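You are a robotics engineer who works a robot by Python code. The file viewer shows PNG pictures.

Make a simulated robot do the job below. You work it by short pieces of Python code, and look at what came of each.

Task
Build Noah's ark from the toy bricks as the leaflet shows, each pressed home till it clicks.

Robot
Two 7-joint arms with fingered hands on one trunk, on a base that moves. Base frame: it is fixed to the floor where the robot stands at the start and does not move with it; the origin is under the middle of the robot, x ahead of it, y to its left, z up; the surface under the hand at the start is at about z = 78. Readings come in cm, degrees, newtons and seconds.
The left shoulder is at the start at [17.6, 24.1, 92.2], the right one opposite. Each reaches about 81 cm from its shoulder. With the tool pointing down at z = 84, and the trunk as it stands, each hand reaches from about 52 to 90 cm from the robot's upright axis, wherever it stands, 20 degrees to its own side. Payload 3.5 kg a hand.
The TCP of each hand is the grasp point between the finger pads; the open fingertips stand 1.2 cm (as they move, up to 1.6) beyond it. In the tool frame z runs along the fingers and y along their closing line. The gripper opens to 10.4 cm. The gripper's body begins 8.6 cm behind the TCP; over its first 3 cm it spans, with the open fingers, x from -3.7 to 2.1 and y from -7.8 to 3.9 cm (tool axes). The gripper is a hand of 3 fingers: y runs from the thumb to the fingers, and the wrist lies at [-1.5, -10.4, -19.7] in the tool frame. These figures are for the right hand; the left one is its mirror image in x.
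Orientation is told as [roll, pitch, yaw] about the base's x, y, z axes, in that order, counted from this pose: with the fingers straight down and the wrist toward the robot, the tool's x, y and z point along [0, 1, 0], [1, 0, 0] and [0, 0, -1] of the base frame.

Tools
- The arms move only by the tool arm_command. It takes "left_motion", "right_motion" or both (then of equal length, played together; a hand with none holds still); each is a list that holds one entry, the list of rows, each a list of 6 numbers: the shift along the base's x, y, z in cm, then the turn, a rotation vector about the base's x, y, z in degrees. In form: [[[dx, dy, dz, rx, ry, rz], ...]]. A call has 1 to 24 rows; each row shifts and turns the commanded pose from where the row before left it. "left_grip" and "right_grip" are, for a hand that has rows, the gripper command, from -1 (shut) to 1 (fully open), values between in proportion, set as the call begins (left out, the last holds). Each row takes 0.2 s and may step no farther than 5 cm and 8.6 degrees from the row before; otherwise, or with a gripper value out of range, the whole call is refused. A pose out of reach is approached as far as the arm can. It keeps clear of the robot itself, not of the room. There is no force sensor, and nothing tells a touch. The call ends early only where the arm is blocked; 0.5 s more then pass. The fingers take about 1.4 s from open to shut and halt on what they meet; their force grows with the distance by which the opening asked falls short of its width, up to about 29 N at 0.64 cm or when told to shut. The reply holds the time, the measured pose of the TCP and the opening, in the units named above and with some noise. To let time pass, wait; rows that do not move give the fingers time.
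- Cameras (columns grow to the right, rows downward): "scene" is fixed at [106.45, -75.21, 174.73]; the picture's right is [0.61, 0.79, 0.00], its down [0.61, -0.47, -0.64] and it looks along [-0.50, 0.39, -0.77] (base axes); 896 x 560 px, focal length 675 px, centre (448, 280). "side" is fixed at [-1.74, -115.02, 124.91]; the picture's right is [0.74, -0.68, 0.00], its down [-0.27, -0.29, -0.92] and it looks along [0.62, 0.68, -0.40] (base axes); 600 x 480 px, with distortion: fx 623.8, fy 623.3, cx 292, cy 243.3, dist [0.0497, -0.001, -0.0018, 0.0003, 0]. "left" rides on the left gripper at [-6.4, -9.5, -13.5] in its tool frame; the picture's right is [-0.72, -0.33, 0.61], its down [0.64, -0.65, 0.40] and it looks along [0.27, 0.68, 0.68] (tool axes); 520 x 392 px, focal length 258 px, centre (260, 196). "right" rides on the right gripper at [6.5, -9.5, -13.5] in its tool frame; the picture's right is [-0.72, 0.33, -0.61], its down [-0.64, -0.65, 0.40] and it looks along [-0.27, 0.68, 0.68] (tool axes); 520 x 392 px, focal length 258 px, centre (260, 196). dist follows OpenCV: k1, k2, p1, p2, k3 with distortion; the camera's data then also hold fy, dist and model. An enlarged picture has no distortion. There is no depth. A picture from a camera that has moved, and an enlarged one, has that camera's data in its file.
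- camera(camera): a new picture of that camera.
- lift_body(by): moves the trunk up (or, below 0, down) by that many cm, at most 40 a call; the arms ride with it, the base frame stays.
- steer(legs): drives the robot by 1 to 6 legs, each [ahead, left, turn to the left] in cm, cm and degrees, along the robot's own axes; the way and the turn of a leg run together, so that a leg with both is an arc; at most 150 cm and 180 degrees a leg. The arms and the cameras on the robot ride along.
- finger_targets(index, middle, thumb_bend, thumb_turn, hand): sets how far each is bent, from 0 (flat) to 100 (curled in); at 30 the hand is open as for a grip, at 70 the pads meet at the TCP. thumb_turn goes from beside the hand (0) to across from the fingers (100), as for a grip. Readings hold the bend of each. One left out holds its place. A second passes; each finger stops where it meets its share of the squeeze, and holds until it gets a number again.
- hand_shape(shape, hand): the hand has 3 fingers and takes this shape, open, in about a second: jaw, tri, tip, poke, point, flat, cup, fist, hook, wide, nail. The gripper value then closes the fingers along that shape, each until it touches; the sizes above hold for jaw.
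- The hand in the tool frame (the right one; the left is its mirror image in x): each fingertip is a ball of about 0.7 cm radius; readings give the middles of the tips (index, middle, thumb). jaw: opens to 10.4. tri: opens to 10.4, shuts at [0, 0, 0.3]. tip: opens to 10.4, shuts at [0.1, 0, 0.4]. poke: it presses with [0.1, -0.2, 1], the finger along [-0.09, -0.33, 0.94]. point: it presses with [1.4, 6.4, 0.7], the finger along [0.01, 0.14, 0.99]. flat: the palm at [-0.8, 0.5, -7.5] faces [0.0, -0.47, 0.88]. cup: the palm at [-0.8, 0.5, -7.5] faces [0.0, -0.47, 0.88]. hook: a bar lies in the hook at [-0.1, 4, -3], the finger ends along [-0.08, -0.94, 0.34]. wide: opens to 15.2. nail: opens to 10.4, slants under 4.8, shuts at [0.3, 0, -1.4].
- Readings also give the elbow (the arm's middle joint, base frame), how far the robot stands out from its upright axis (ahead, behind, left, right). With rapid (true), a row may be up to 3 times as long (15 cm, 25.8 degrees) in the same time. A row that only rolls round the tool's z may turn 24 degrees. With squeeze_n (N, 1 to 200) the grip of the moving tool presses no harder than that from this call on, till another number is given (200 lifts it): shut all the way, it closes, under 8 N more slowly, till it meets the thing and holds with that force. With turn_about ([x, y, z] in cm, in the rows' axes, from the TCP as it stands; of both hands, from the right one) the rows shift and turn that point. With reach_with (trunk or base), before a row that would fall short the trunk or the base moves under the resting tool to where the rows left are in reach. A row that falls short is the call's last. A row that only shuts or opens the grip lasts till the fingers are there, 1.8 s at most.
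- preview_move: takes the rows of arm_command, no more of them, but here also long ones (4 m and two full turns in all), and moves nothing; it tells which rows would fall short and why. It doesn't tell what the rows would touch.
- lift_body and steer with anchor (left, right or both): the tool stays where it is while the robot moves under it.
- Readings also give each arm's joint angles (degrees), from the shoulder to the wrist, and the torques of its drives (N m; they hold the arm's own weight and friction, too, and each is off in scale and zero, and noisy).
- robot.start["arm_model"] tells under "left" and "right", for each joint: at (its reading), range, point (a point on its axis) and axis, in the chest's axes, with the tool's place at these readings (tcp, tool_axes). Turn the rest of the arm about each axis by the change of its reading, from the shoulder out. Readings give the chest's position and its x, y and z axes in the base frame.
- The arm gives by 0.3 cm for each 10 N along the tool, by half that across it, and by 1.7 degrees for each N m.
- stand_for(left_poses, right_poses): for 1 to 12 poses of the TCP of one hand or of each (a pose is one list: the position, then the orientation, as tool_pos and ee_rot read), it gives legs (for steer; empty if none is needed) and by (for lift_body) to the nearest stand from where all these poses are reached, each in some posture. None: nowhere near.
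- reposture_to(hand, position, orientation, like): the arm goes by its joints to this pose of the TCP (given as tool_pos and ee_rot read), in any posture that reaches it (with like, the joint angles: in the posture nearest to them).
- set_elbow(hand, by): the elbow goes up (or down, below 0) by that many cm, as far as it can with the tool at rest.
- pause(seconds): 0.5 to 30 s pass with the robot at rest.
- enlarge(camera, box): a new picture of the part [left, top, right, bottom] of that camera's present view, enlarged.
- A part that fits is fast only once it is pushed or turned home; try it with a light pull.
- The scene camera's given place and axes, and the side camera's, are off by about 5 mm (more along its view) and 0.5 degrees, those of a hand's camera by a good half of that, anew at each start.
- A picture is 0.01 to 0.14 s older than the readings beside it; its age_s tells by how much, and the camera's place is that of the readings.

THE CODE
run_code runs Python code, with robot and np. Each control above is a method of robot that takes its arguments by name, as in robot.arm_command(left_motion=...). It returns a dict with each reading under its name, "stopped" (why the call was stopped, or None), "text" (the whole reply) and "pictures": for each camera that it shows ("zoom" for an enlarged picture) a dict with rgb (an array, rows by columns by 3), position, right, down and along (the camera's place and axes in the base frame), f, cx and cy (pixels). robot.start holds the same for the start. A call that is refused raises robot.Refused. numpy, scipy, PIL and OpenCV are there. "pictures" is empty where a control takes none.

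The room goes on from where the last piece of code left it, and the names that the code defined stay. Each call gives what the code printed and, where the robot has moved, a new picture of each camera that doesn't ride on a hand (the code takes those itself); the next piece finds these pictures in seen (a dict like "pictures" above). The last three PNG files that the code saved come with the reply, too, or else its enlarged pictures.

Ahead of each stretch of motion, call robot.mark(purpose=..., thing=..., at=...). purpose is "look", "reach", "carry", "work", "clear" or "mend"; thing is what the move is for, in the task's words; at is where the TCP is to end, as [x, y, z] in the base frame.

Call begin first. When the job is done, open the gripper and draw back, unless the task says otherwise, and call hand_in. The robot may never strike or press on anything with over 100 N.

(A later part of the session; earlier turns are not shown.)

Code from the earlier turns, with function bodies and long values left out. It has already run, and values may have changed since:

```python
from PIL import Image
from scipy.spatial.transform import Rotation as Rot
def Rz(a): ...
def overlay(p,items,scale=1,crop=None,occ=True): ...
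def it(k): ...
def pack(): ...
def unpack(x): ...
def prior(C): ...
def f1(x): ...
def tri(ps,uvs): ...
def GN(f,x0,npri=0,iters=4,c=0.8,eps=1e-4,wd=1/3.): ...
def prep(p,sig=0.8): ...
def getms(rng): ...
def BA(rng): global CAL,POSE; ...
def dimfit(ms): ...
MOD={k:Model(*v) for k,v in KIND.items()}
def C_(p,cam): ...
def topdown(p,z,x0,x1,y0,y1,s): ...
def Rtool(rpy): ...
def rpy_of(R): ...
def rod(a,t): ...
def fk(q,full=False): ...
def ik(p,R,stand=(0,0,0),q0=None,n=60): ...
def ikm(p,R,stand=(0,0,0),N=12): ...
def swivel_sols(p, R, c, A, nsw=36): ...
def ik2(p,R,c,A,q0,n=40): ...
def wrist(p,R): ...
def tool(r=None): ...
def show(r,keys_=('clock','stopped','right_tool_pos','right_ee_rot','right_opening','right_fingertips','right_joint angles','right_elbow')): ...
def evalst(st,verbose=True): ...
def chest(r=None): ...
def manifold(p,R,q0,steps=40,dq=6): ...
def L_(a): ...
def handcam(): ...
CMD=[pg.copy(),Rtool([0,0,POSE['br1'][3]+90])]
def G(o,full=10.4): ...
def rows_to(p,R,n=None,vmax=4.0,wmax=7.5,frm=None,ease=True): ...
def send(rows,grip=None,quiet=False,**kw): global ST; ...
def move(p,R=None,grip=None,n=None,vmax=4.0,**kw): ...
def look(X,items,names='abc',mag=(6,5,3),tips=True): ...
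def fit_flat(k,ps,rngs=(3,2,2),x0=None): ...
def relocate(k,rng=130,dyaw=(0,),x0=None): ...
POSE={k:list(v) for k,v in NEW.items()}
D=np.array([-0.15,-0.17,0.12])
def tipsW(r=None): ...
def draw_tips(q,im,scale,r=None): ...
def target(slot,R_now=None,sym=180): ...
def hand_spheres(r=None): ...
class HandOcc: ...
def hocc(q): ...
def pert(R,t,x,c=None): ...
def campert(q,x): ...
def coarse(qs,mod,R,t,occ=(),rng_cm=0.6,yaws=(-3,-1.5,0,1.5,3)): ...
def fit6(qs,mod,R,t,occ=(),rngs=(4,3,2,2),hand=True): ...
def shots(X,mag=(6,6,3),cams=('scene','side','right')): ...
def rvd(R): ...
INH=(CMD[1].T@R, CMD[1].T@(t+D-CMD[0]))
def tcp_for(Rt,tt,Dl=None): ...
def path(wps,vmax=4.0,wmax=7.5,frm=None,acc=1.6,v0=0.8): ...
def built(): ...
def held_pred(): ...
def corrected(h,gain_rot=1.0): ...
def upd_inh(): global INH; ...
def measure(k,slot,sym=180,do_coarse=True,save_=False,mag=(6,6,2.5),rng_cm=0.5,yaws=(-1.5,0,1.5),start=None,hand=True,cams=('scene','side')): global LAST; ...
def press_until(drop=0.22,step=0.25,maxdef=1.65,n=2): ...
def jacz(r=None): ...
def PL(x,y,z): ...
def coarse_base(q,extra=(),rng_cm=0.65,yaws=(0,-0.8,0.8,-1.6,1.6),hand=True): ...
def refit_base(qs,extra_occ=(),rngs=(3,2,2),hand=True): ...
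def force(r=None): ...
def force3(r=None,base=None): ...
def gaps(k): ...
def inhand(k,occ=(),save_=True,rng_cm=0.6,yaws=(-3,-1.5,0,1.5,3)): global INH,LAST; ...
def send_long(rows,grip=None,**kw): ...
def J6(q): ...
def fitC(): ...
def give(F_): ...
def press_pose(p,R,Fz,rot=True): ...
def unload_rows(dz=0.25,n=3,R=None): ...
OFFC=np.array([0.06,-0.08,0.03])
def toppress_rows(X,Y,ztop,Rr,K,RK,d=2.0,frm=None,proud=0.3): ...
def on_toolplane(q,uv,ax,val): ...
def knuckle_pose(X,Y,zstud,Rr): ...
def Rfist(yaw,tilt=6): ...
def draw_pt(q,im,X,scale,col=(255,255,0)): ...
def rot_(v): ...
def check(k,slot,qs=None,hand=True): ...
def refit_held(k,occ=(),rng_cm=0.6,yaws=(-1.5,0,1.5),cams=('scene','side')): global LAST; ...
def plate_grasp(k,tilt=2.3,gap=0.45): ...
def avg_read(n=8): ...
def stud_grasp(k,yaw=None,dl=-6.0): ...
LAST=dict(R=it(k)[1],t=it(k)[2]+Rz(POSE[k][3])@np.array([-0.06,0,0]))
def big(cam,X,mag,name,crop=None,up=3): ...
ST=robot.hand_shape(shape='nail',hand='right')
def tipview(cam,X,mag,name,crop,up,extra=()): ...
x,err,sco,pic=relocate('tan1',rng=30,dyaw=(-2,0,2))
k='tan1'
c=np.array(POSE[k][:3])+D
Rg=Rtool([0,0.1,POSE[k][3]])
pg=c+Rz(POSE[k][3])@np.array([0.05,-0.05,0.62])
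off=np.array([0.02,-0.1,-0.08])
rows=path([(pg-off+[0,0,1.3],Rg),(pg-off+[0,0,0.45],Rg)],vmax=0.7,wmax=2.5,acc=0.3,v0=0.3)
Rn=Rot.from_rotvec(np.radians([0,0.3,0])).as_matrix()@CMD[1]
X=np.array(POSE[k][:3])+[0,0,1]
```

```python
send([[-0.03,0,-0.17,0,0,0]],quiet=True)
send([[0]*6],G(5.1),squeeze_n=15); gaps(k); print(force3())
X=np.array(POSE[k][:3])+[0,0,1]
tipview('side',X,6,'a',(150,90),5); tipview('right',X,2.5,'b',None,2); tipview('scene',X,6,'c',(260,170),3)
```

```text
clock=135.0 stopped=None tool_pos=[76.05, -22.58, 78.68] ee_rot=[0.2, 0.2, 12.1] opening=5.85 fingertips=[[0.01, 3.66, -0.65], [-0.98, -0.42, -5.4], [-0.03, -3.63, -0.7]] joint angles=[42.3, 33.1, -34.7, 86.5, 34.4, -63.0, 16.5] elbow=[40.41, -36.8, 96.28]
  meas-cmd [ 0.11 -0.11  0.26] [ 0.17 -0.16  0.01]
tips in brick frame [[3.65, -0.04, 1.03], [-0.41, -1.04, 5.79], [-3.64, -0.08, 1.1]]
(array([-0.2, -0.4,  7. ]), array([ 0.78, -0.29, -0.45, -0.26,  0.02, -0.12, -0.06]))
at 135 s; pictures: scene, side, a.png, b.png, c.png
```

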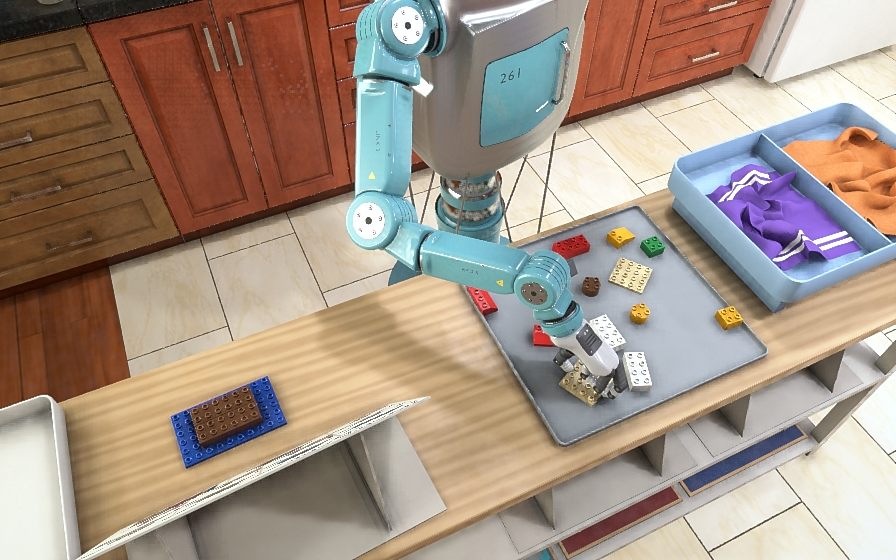

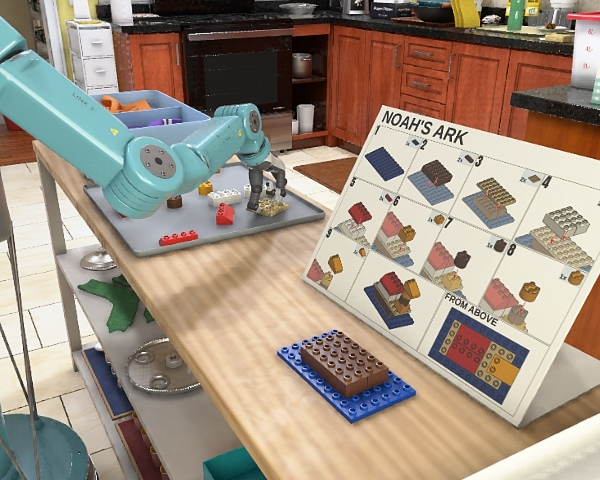

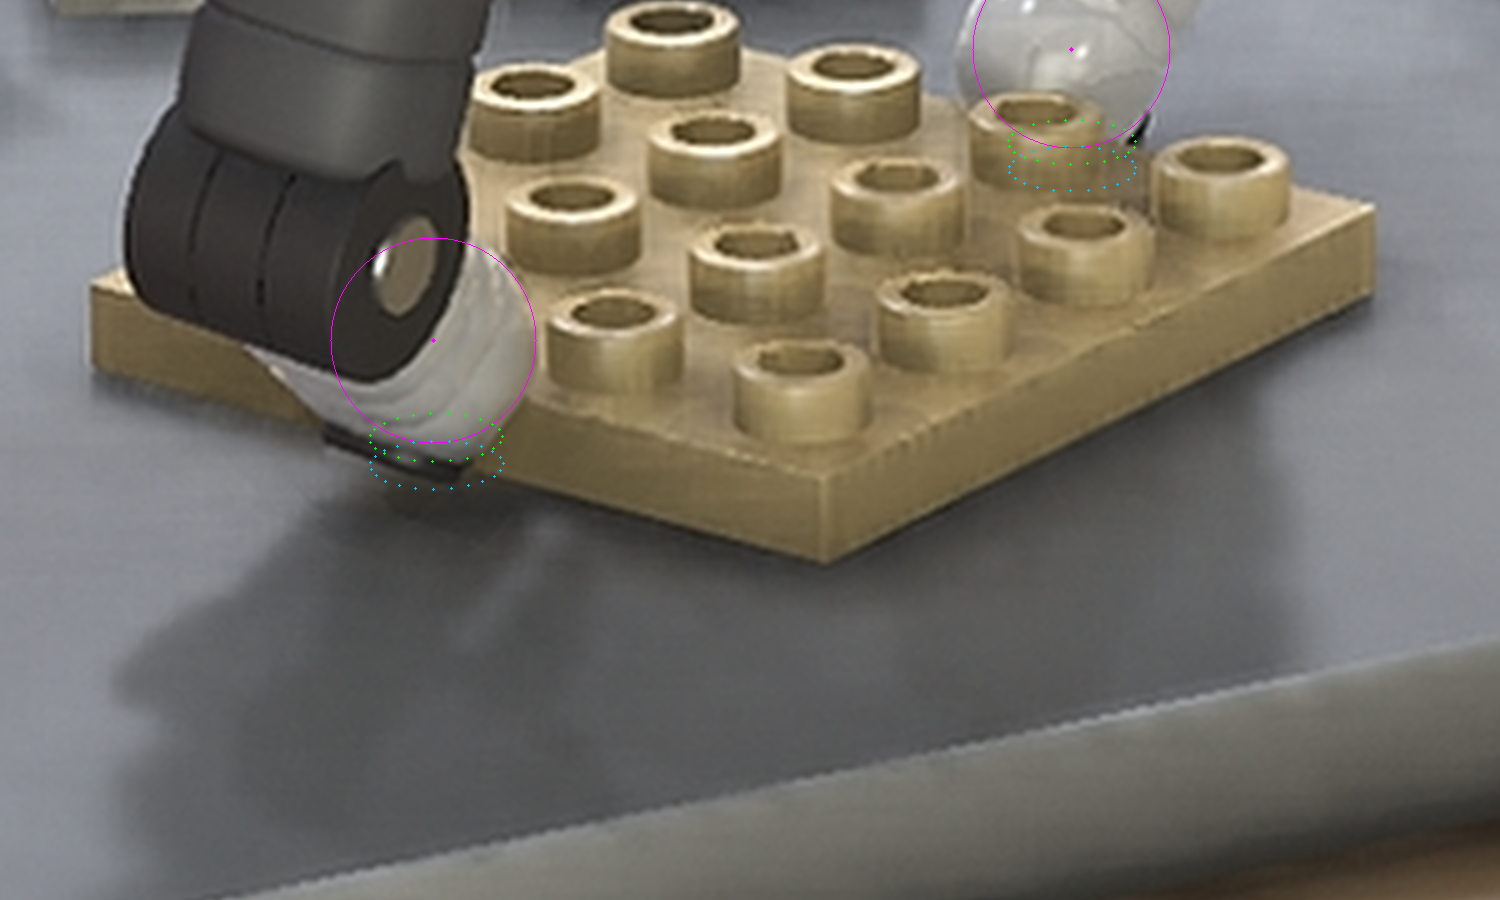

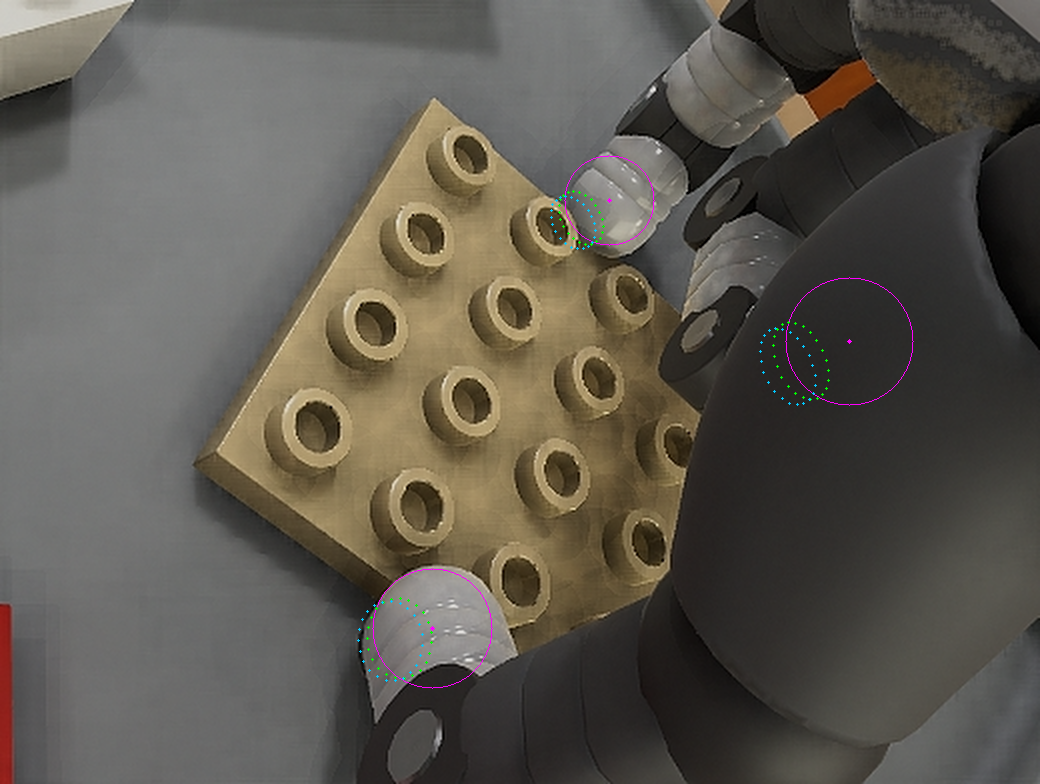

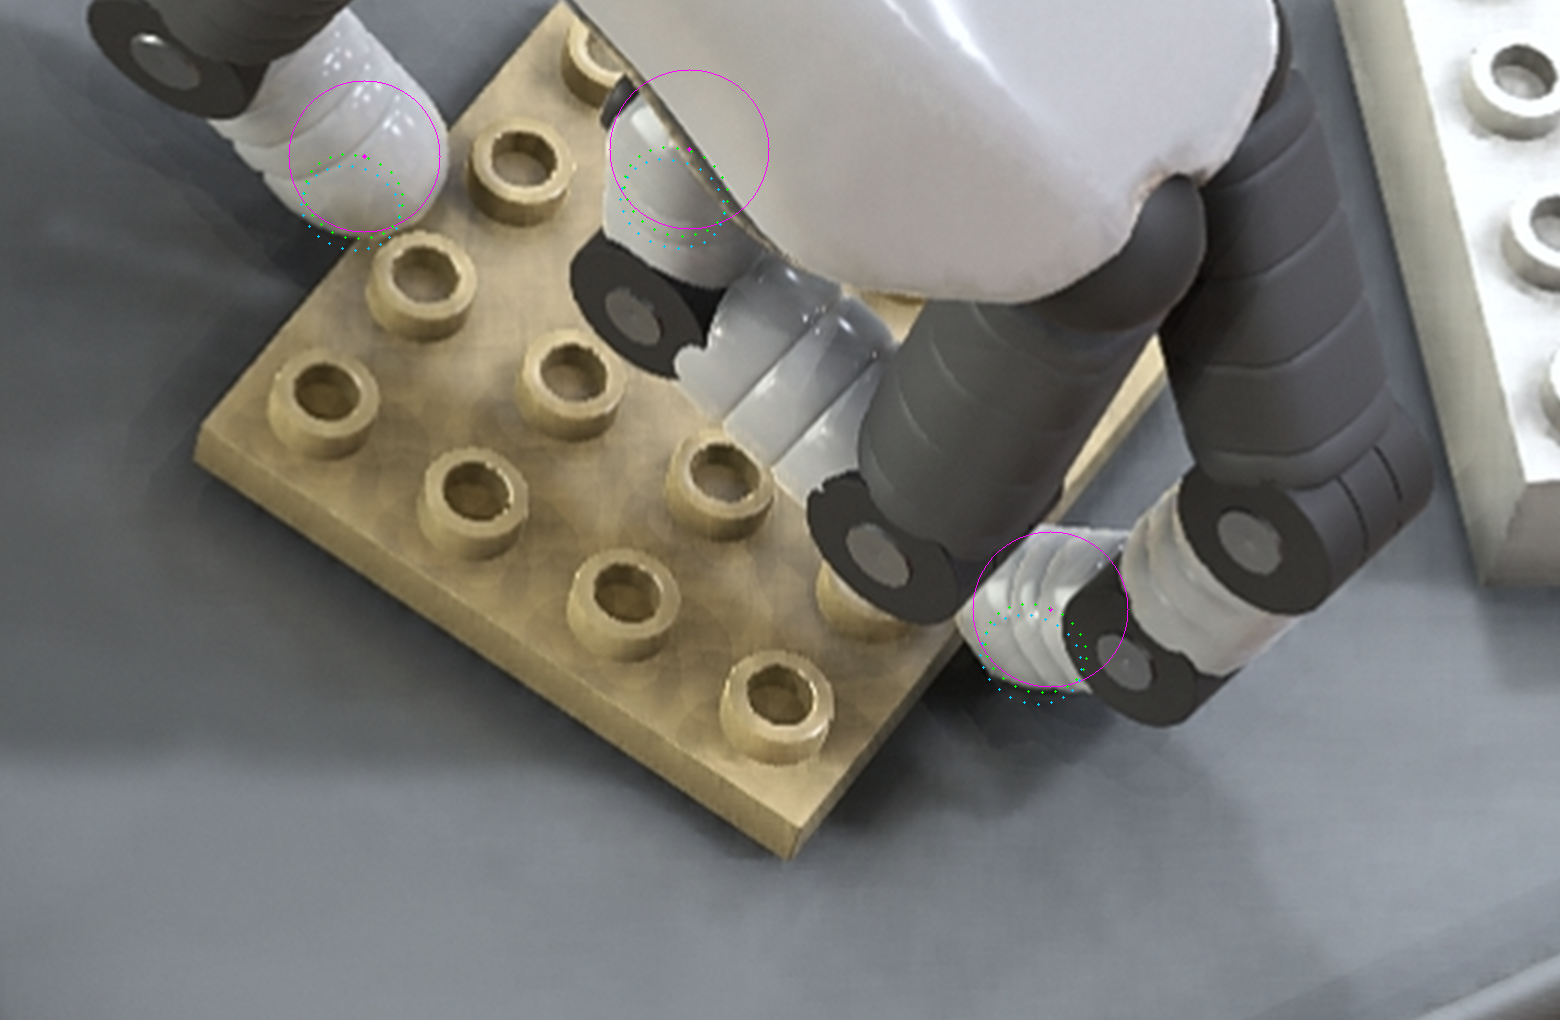

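```python
robot.mark(purpose='carry',thing='tan 4x4 plate',at=L_(tool()[0]+[0,0,0.4]))
send([[0.04,0,0.15,0,0,0]]*3+[[0,0,0.15,0,0,0]]*2); gaps(k); print(force3())
inhand(k,save_=False,rng_cm=0.4,yaws=(-1,0,1))
X=np.array(POSE[k][:3])+[0,0,1]
tipview('side',X,6,'a',(150,90),5); tipview('right',X,2.5,'b',None,2); tipview('scene',X,6,'c',(260,170),3)
```

```text
clock=136.5 stopped=None tool_pos=[76.08, -22.45, 79.13] ee_rot=[0.1, 0.5, 12.2] opening=5.76 fingertips=[[0.14, 3.36, -0.62], [-0.91, -0.38, -5.31], [-0.01, -3.43, -0.8]] joint angles=[42.7, 33.2, -34.7, 87.0, 34.6, -64.0, 16.5] elbow=[40.66, -37.03, 96.32]
  meas-cmd [ 0.02  0.02 -0.04] [0.01 0.11 0.11]
tips in brick frame [[3.41, 0.22, 1.43], [-0.28, -0.84, 6.15], [-3.38, 0.06, 1.67]]
(array([-1. , -0.3,  1.3]), array([ 0.95, -0.53, -0.  , -0.53,  0.11, -0.16, -0.07]))
moved by [-0.07  0.09  0.1 ] [-0.81  0.96 -0.06] [('scene', 559, 0.26), ('side', 638, 0.5)] [0.01 0.01 0.01 0.17 0.17 0.15]
in hand [ 0.03 -0.09  0.74]
at 137 s; pictures: scene, side, a.png, b.png, c.png
```

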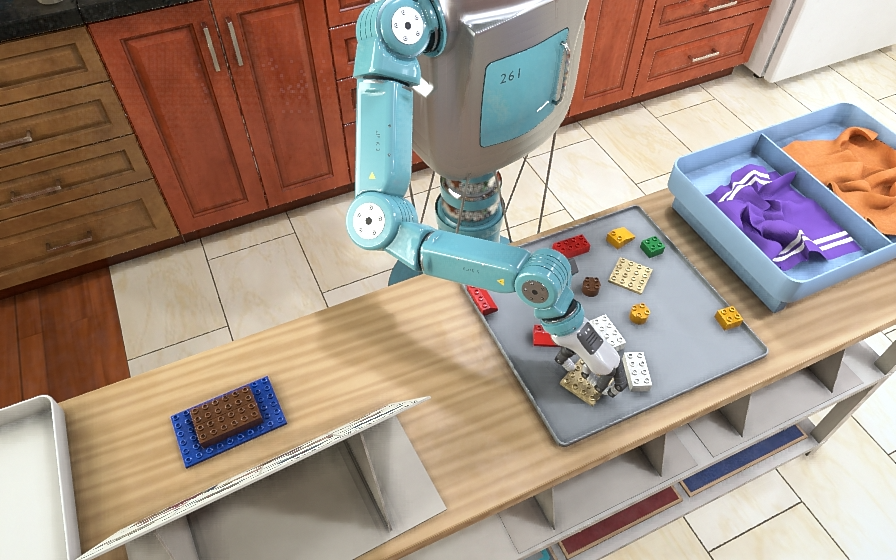

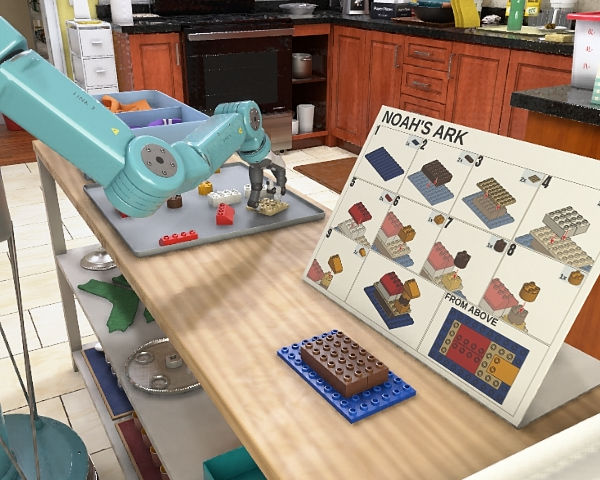

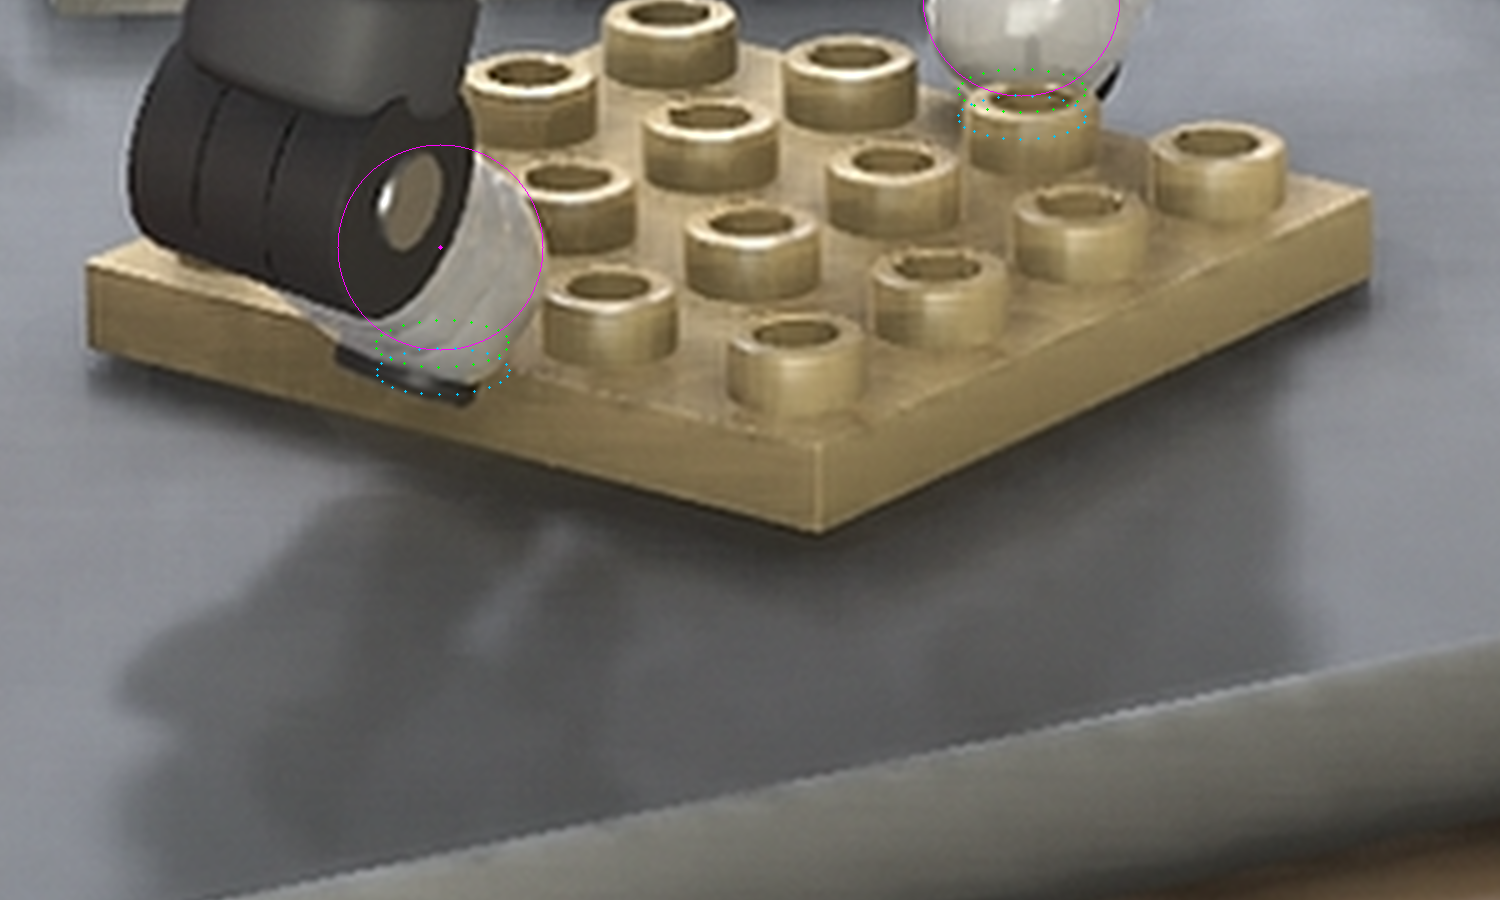

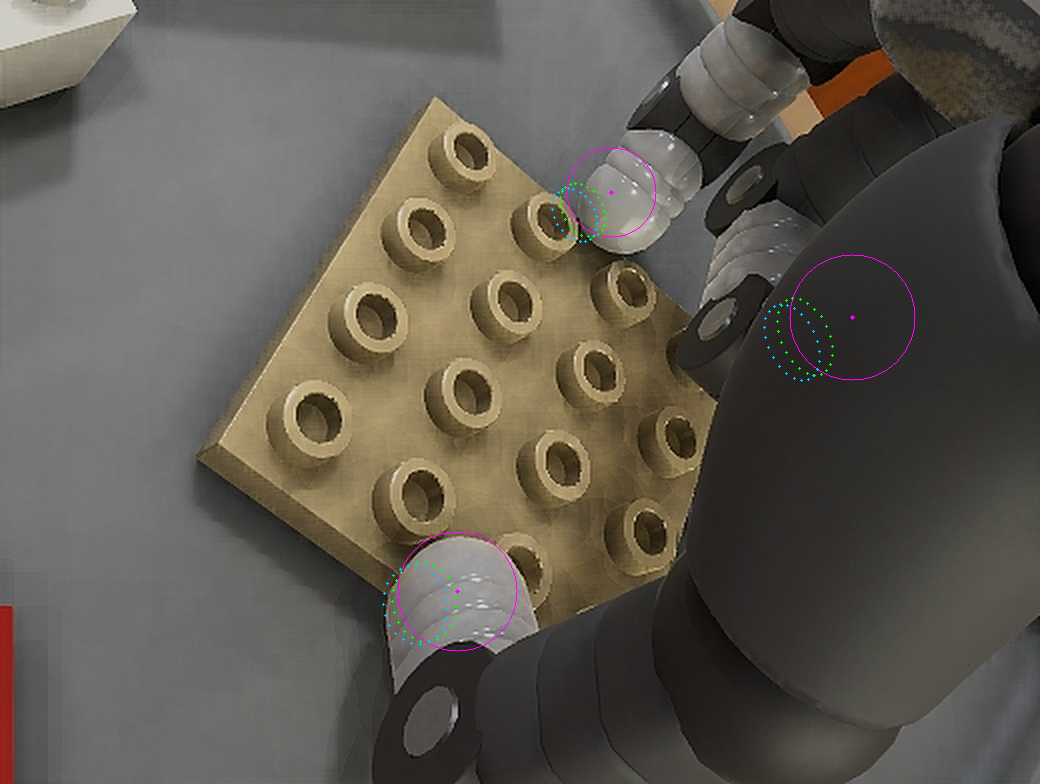

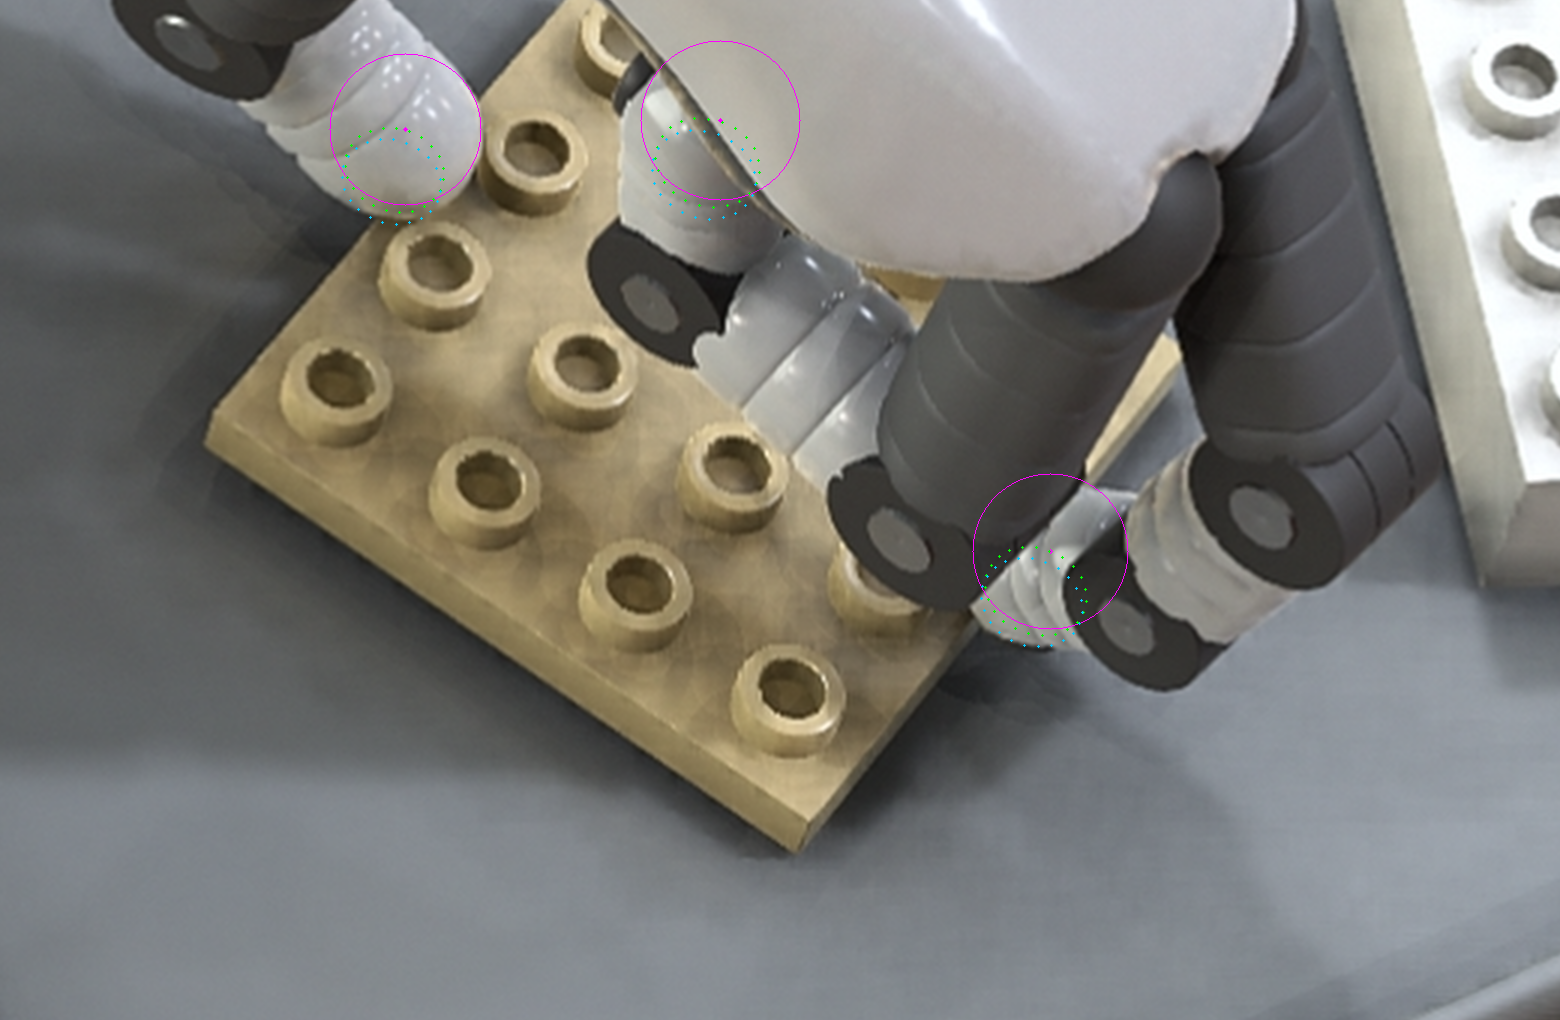

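```python
robot.mark(purpose='carry',thing='tan 4x4 plate',at=L_(PL(-3.2,0,4.5)))
send([[0,0,z,0,0,0] for z in (0.2,0.4,0.7,0.8,0.8)]); 
refit_held(k); print(INH[1],rvd(LAST['R']@Rz(POSE[k][3]).T))
X=LAST['t']+[0,0,1]
tipview('side',X,6,'a',(150,90),5)
```

```text
clock=137.9 stopped=None tool_pos=[76.08, -22.82, 82.0] ee_rot=[0.1, 0.4, 12.2] opening=5.78 fingertips=[[0.14, 3.36, -0.62], [-0.86, -0.17, -5.84], [-0.01, -3.43, -0.8]] joint angles=[44.3, 34.4, -33.7, 90.3, 36.0, -68.1, 17.2] elbow=[41.12, -37.71, 96.87]
  meas-cmd [ 0.02 -0.35 -0.07] [0.03 0.01 0.11]
slip [-0.07  0.14 -0.08] [-2.   -0.29  0.17] [('scene', 585, 0.5), ('side', 616, 0.5)]
[ 0.18362236 -0.12369984  0.81511225] [-2.78528802  0.56646101  0.09642207]
at 138 s; pictures: scene, side, a.png
```

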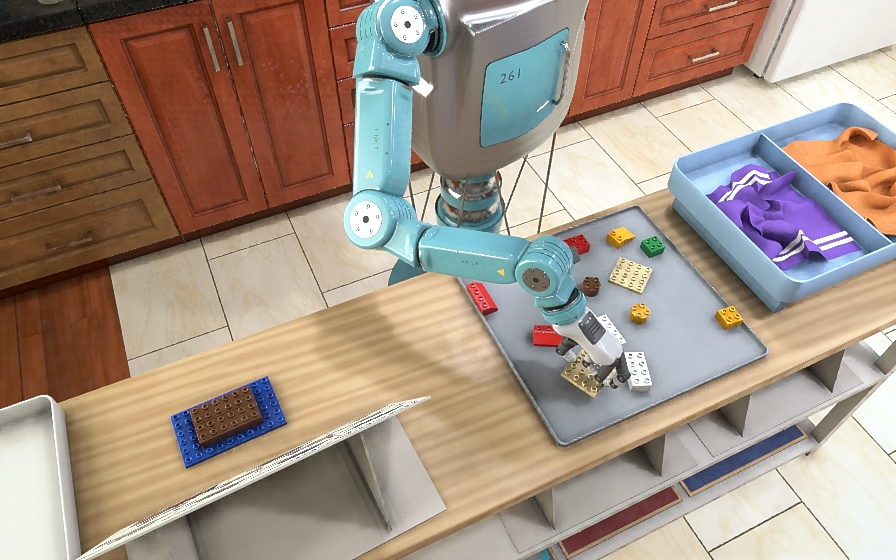

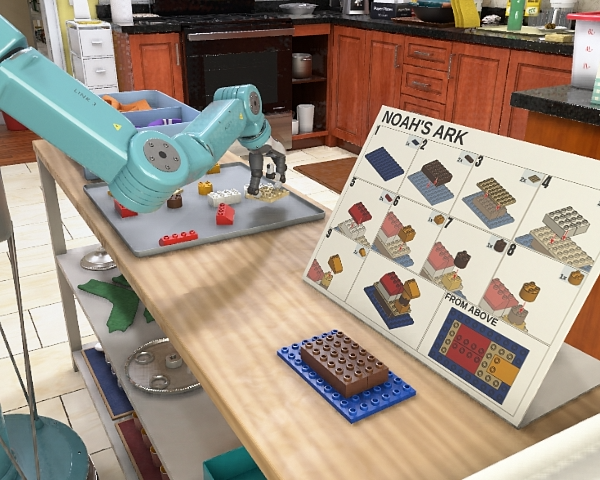

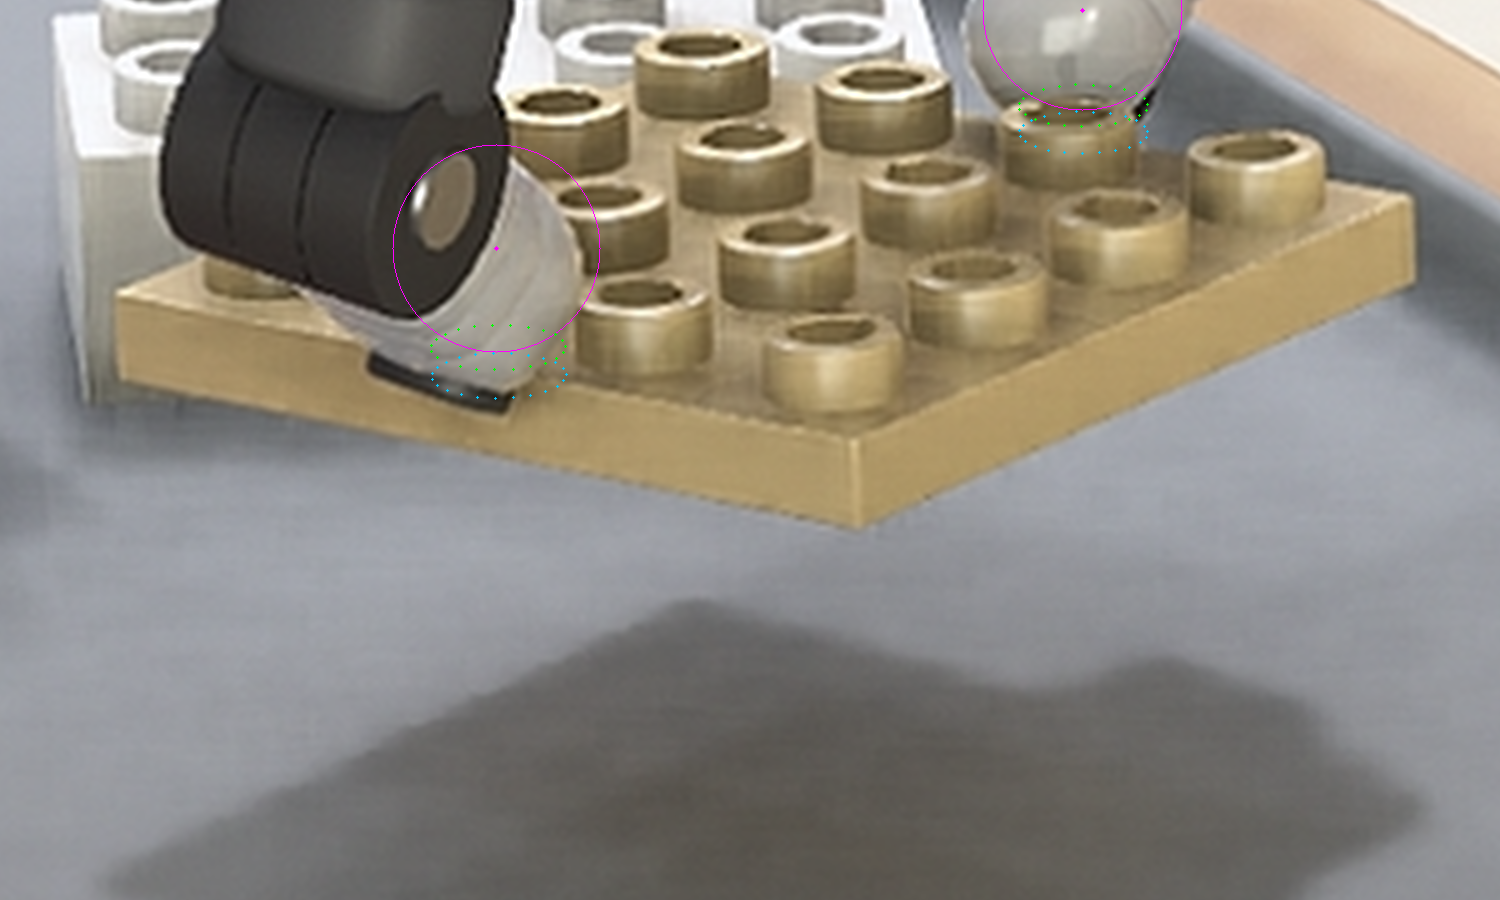

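```python
INH=(INH[0],np.array([0.05,-0.1,0.8]))
Rt,tt=target('tanB',LAST['R'],90); p,R=tcp_for(Rt,tt); print(p,rpy_of(R))
robot.mark(purpose='carry',thing='tan 4x4 plate',at=L_(p+[0,0,0.35]))
Rm=Rot.from_rotvec(0.6*Rot.from_matrix(R@CMD[1].T).as_rotvec()).as_matrix()@CMD[1]
rows=path([(CMD[0]+[-4,-3.5,3.5],CMD[1]),(np.array([51,-46,87.]),Rm),(p+[0,1.5,4.0],R),(p-OFFC+[0,0,1.4],R)],vmax=4.2,acc=1.1,v0=0.7); print(len(rows))
send_long(rows)
measure(k,'tanB',90,save_=True,rng_cm=0.6);
```

```text
[ 45.47829231 -75.14332288  81.25759082] [  2.70368306  -0.74009802 -10.12495502]
20
clock=142.5 stopped=None tool_pos=[45.38, -75.17, 82.56] ee_rot=[3.1, -0.7, -10.0] opening=5.12 fingertips=[[-0.05, 3.22, -1.21], [-0.93, -0.42, -4.67], [0.09, -3.29, -1.16]] joint angles=[-9.3, 68.4, 34.4, 36.8, 100.6, -62.9, -60.9] elbow=[23.69, -50.65, 107.22]
  meas-cmd [-0.04 -0.11 -0.07] [ 0.4  -0.03  0.13]
base moved [ 0.19 -0.07  0.    0.  ] 0.5 | held-seat [-0.552  0.24   1.312] turn [-0.25 -0.11  1.48] [('scene', 260, 0.99), ('side', 350, 0.94)] sd [0.26 0.29 0.17]
at 143 s; pictures: scene, side, a.png, b.png
```

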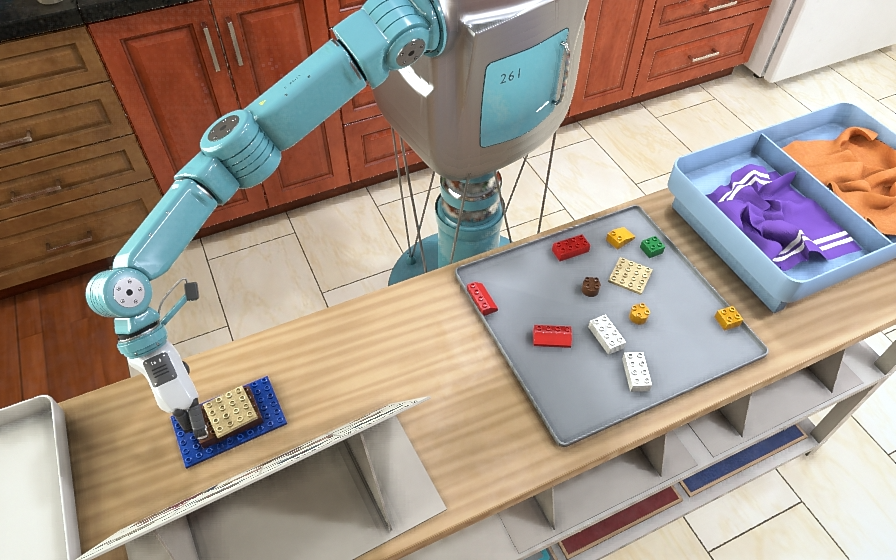

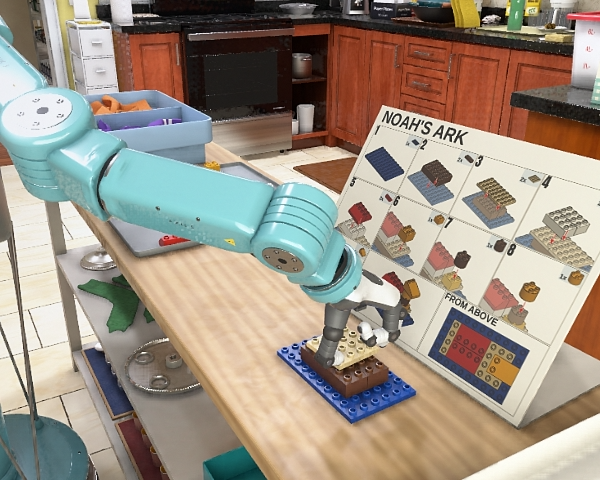

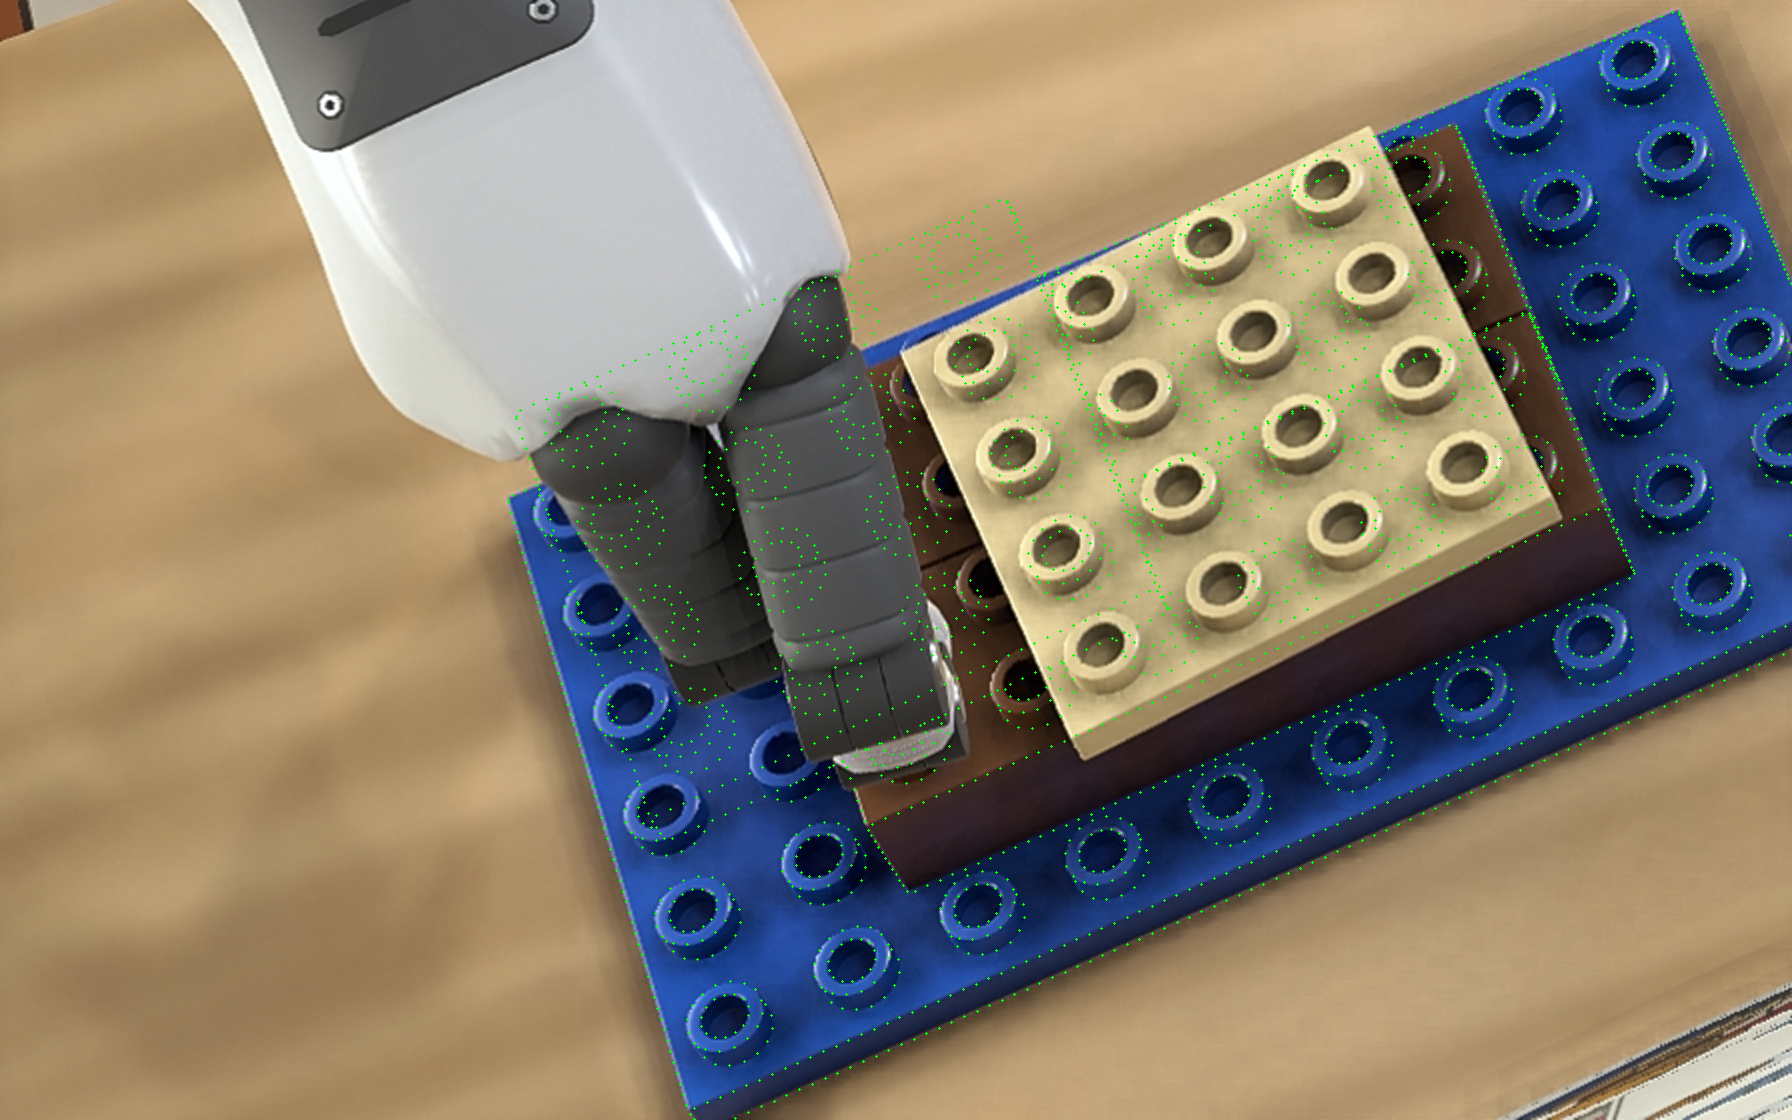

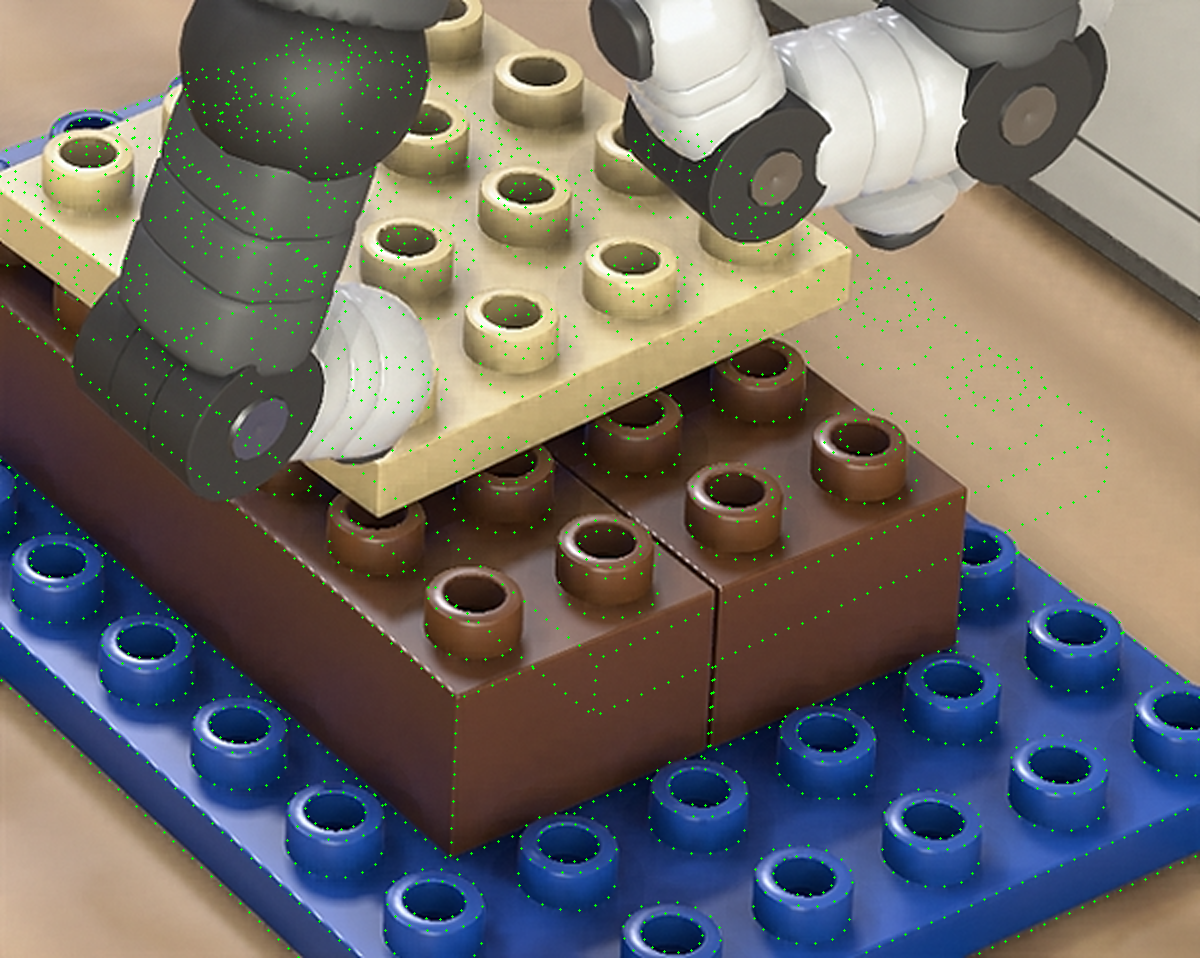

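```python
qs=shots(PL(0.3,0,3.3),(6,6,2.5),('scene','side'))
b0=np.array(POSE['base'])
R,t=Rz(POSE['base'][3]+4),PL(0.7,-0.1,3.0)
R,t,e_=coarse(qs[:2],MOD[k],R,t,occ=built(),rng_cm=0.7,yaws=(-4,-2,0,2,4))
R,t,info,sd_=fit6(qs[:2],MOD[k],R,t,occ=built()); eb=refit_base(qs[:2],[(MOD[k],R,t)])
Rp=Rz(POSE['base'][3]); print('base',np.round(POSE['base'],2),np.round(np.array(POSE['base'])-b0,2),eb)
print('plate in base frame',np.round(Rp.T@(t-np.array(POSE['base'][:3])),3),np.round(Rp.T@rvd(R@Rp.T),2),info)
for q,n in zip(qs,'ab'): Image.fromarray(overlay(q,built()+[(MOD[k],R,t)],2)).save(n+'.png')
PT=(R,t)
```

```text
base [ 46.31 -71.78  77.78  79.88] [0.   0.   0.   0.02] 0.49364294547144094
plate in base frame [ 0.862 -0.448  2.991] [0.1  0.06 4.13] [('scene', 835, 0.25), ('side', 436, 0.5)]
at 143 s; pictures: a.png, b.png
```

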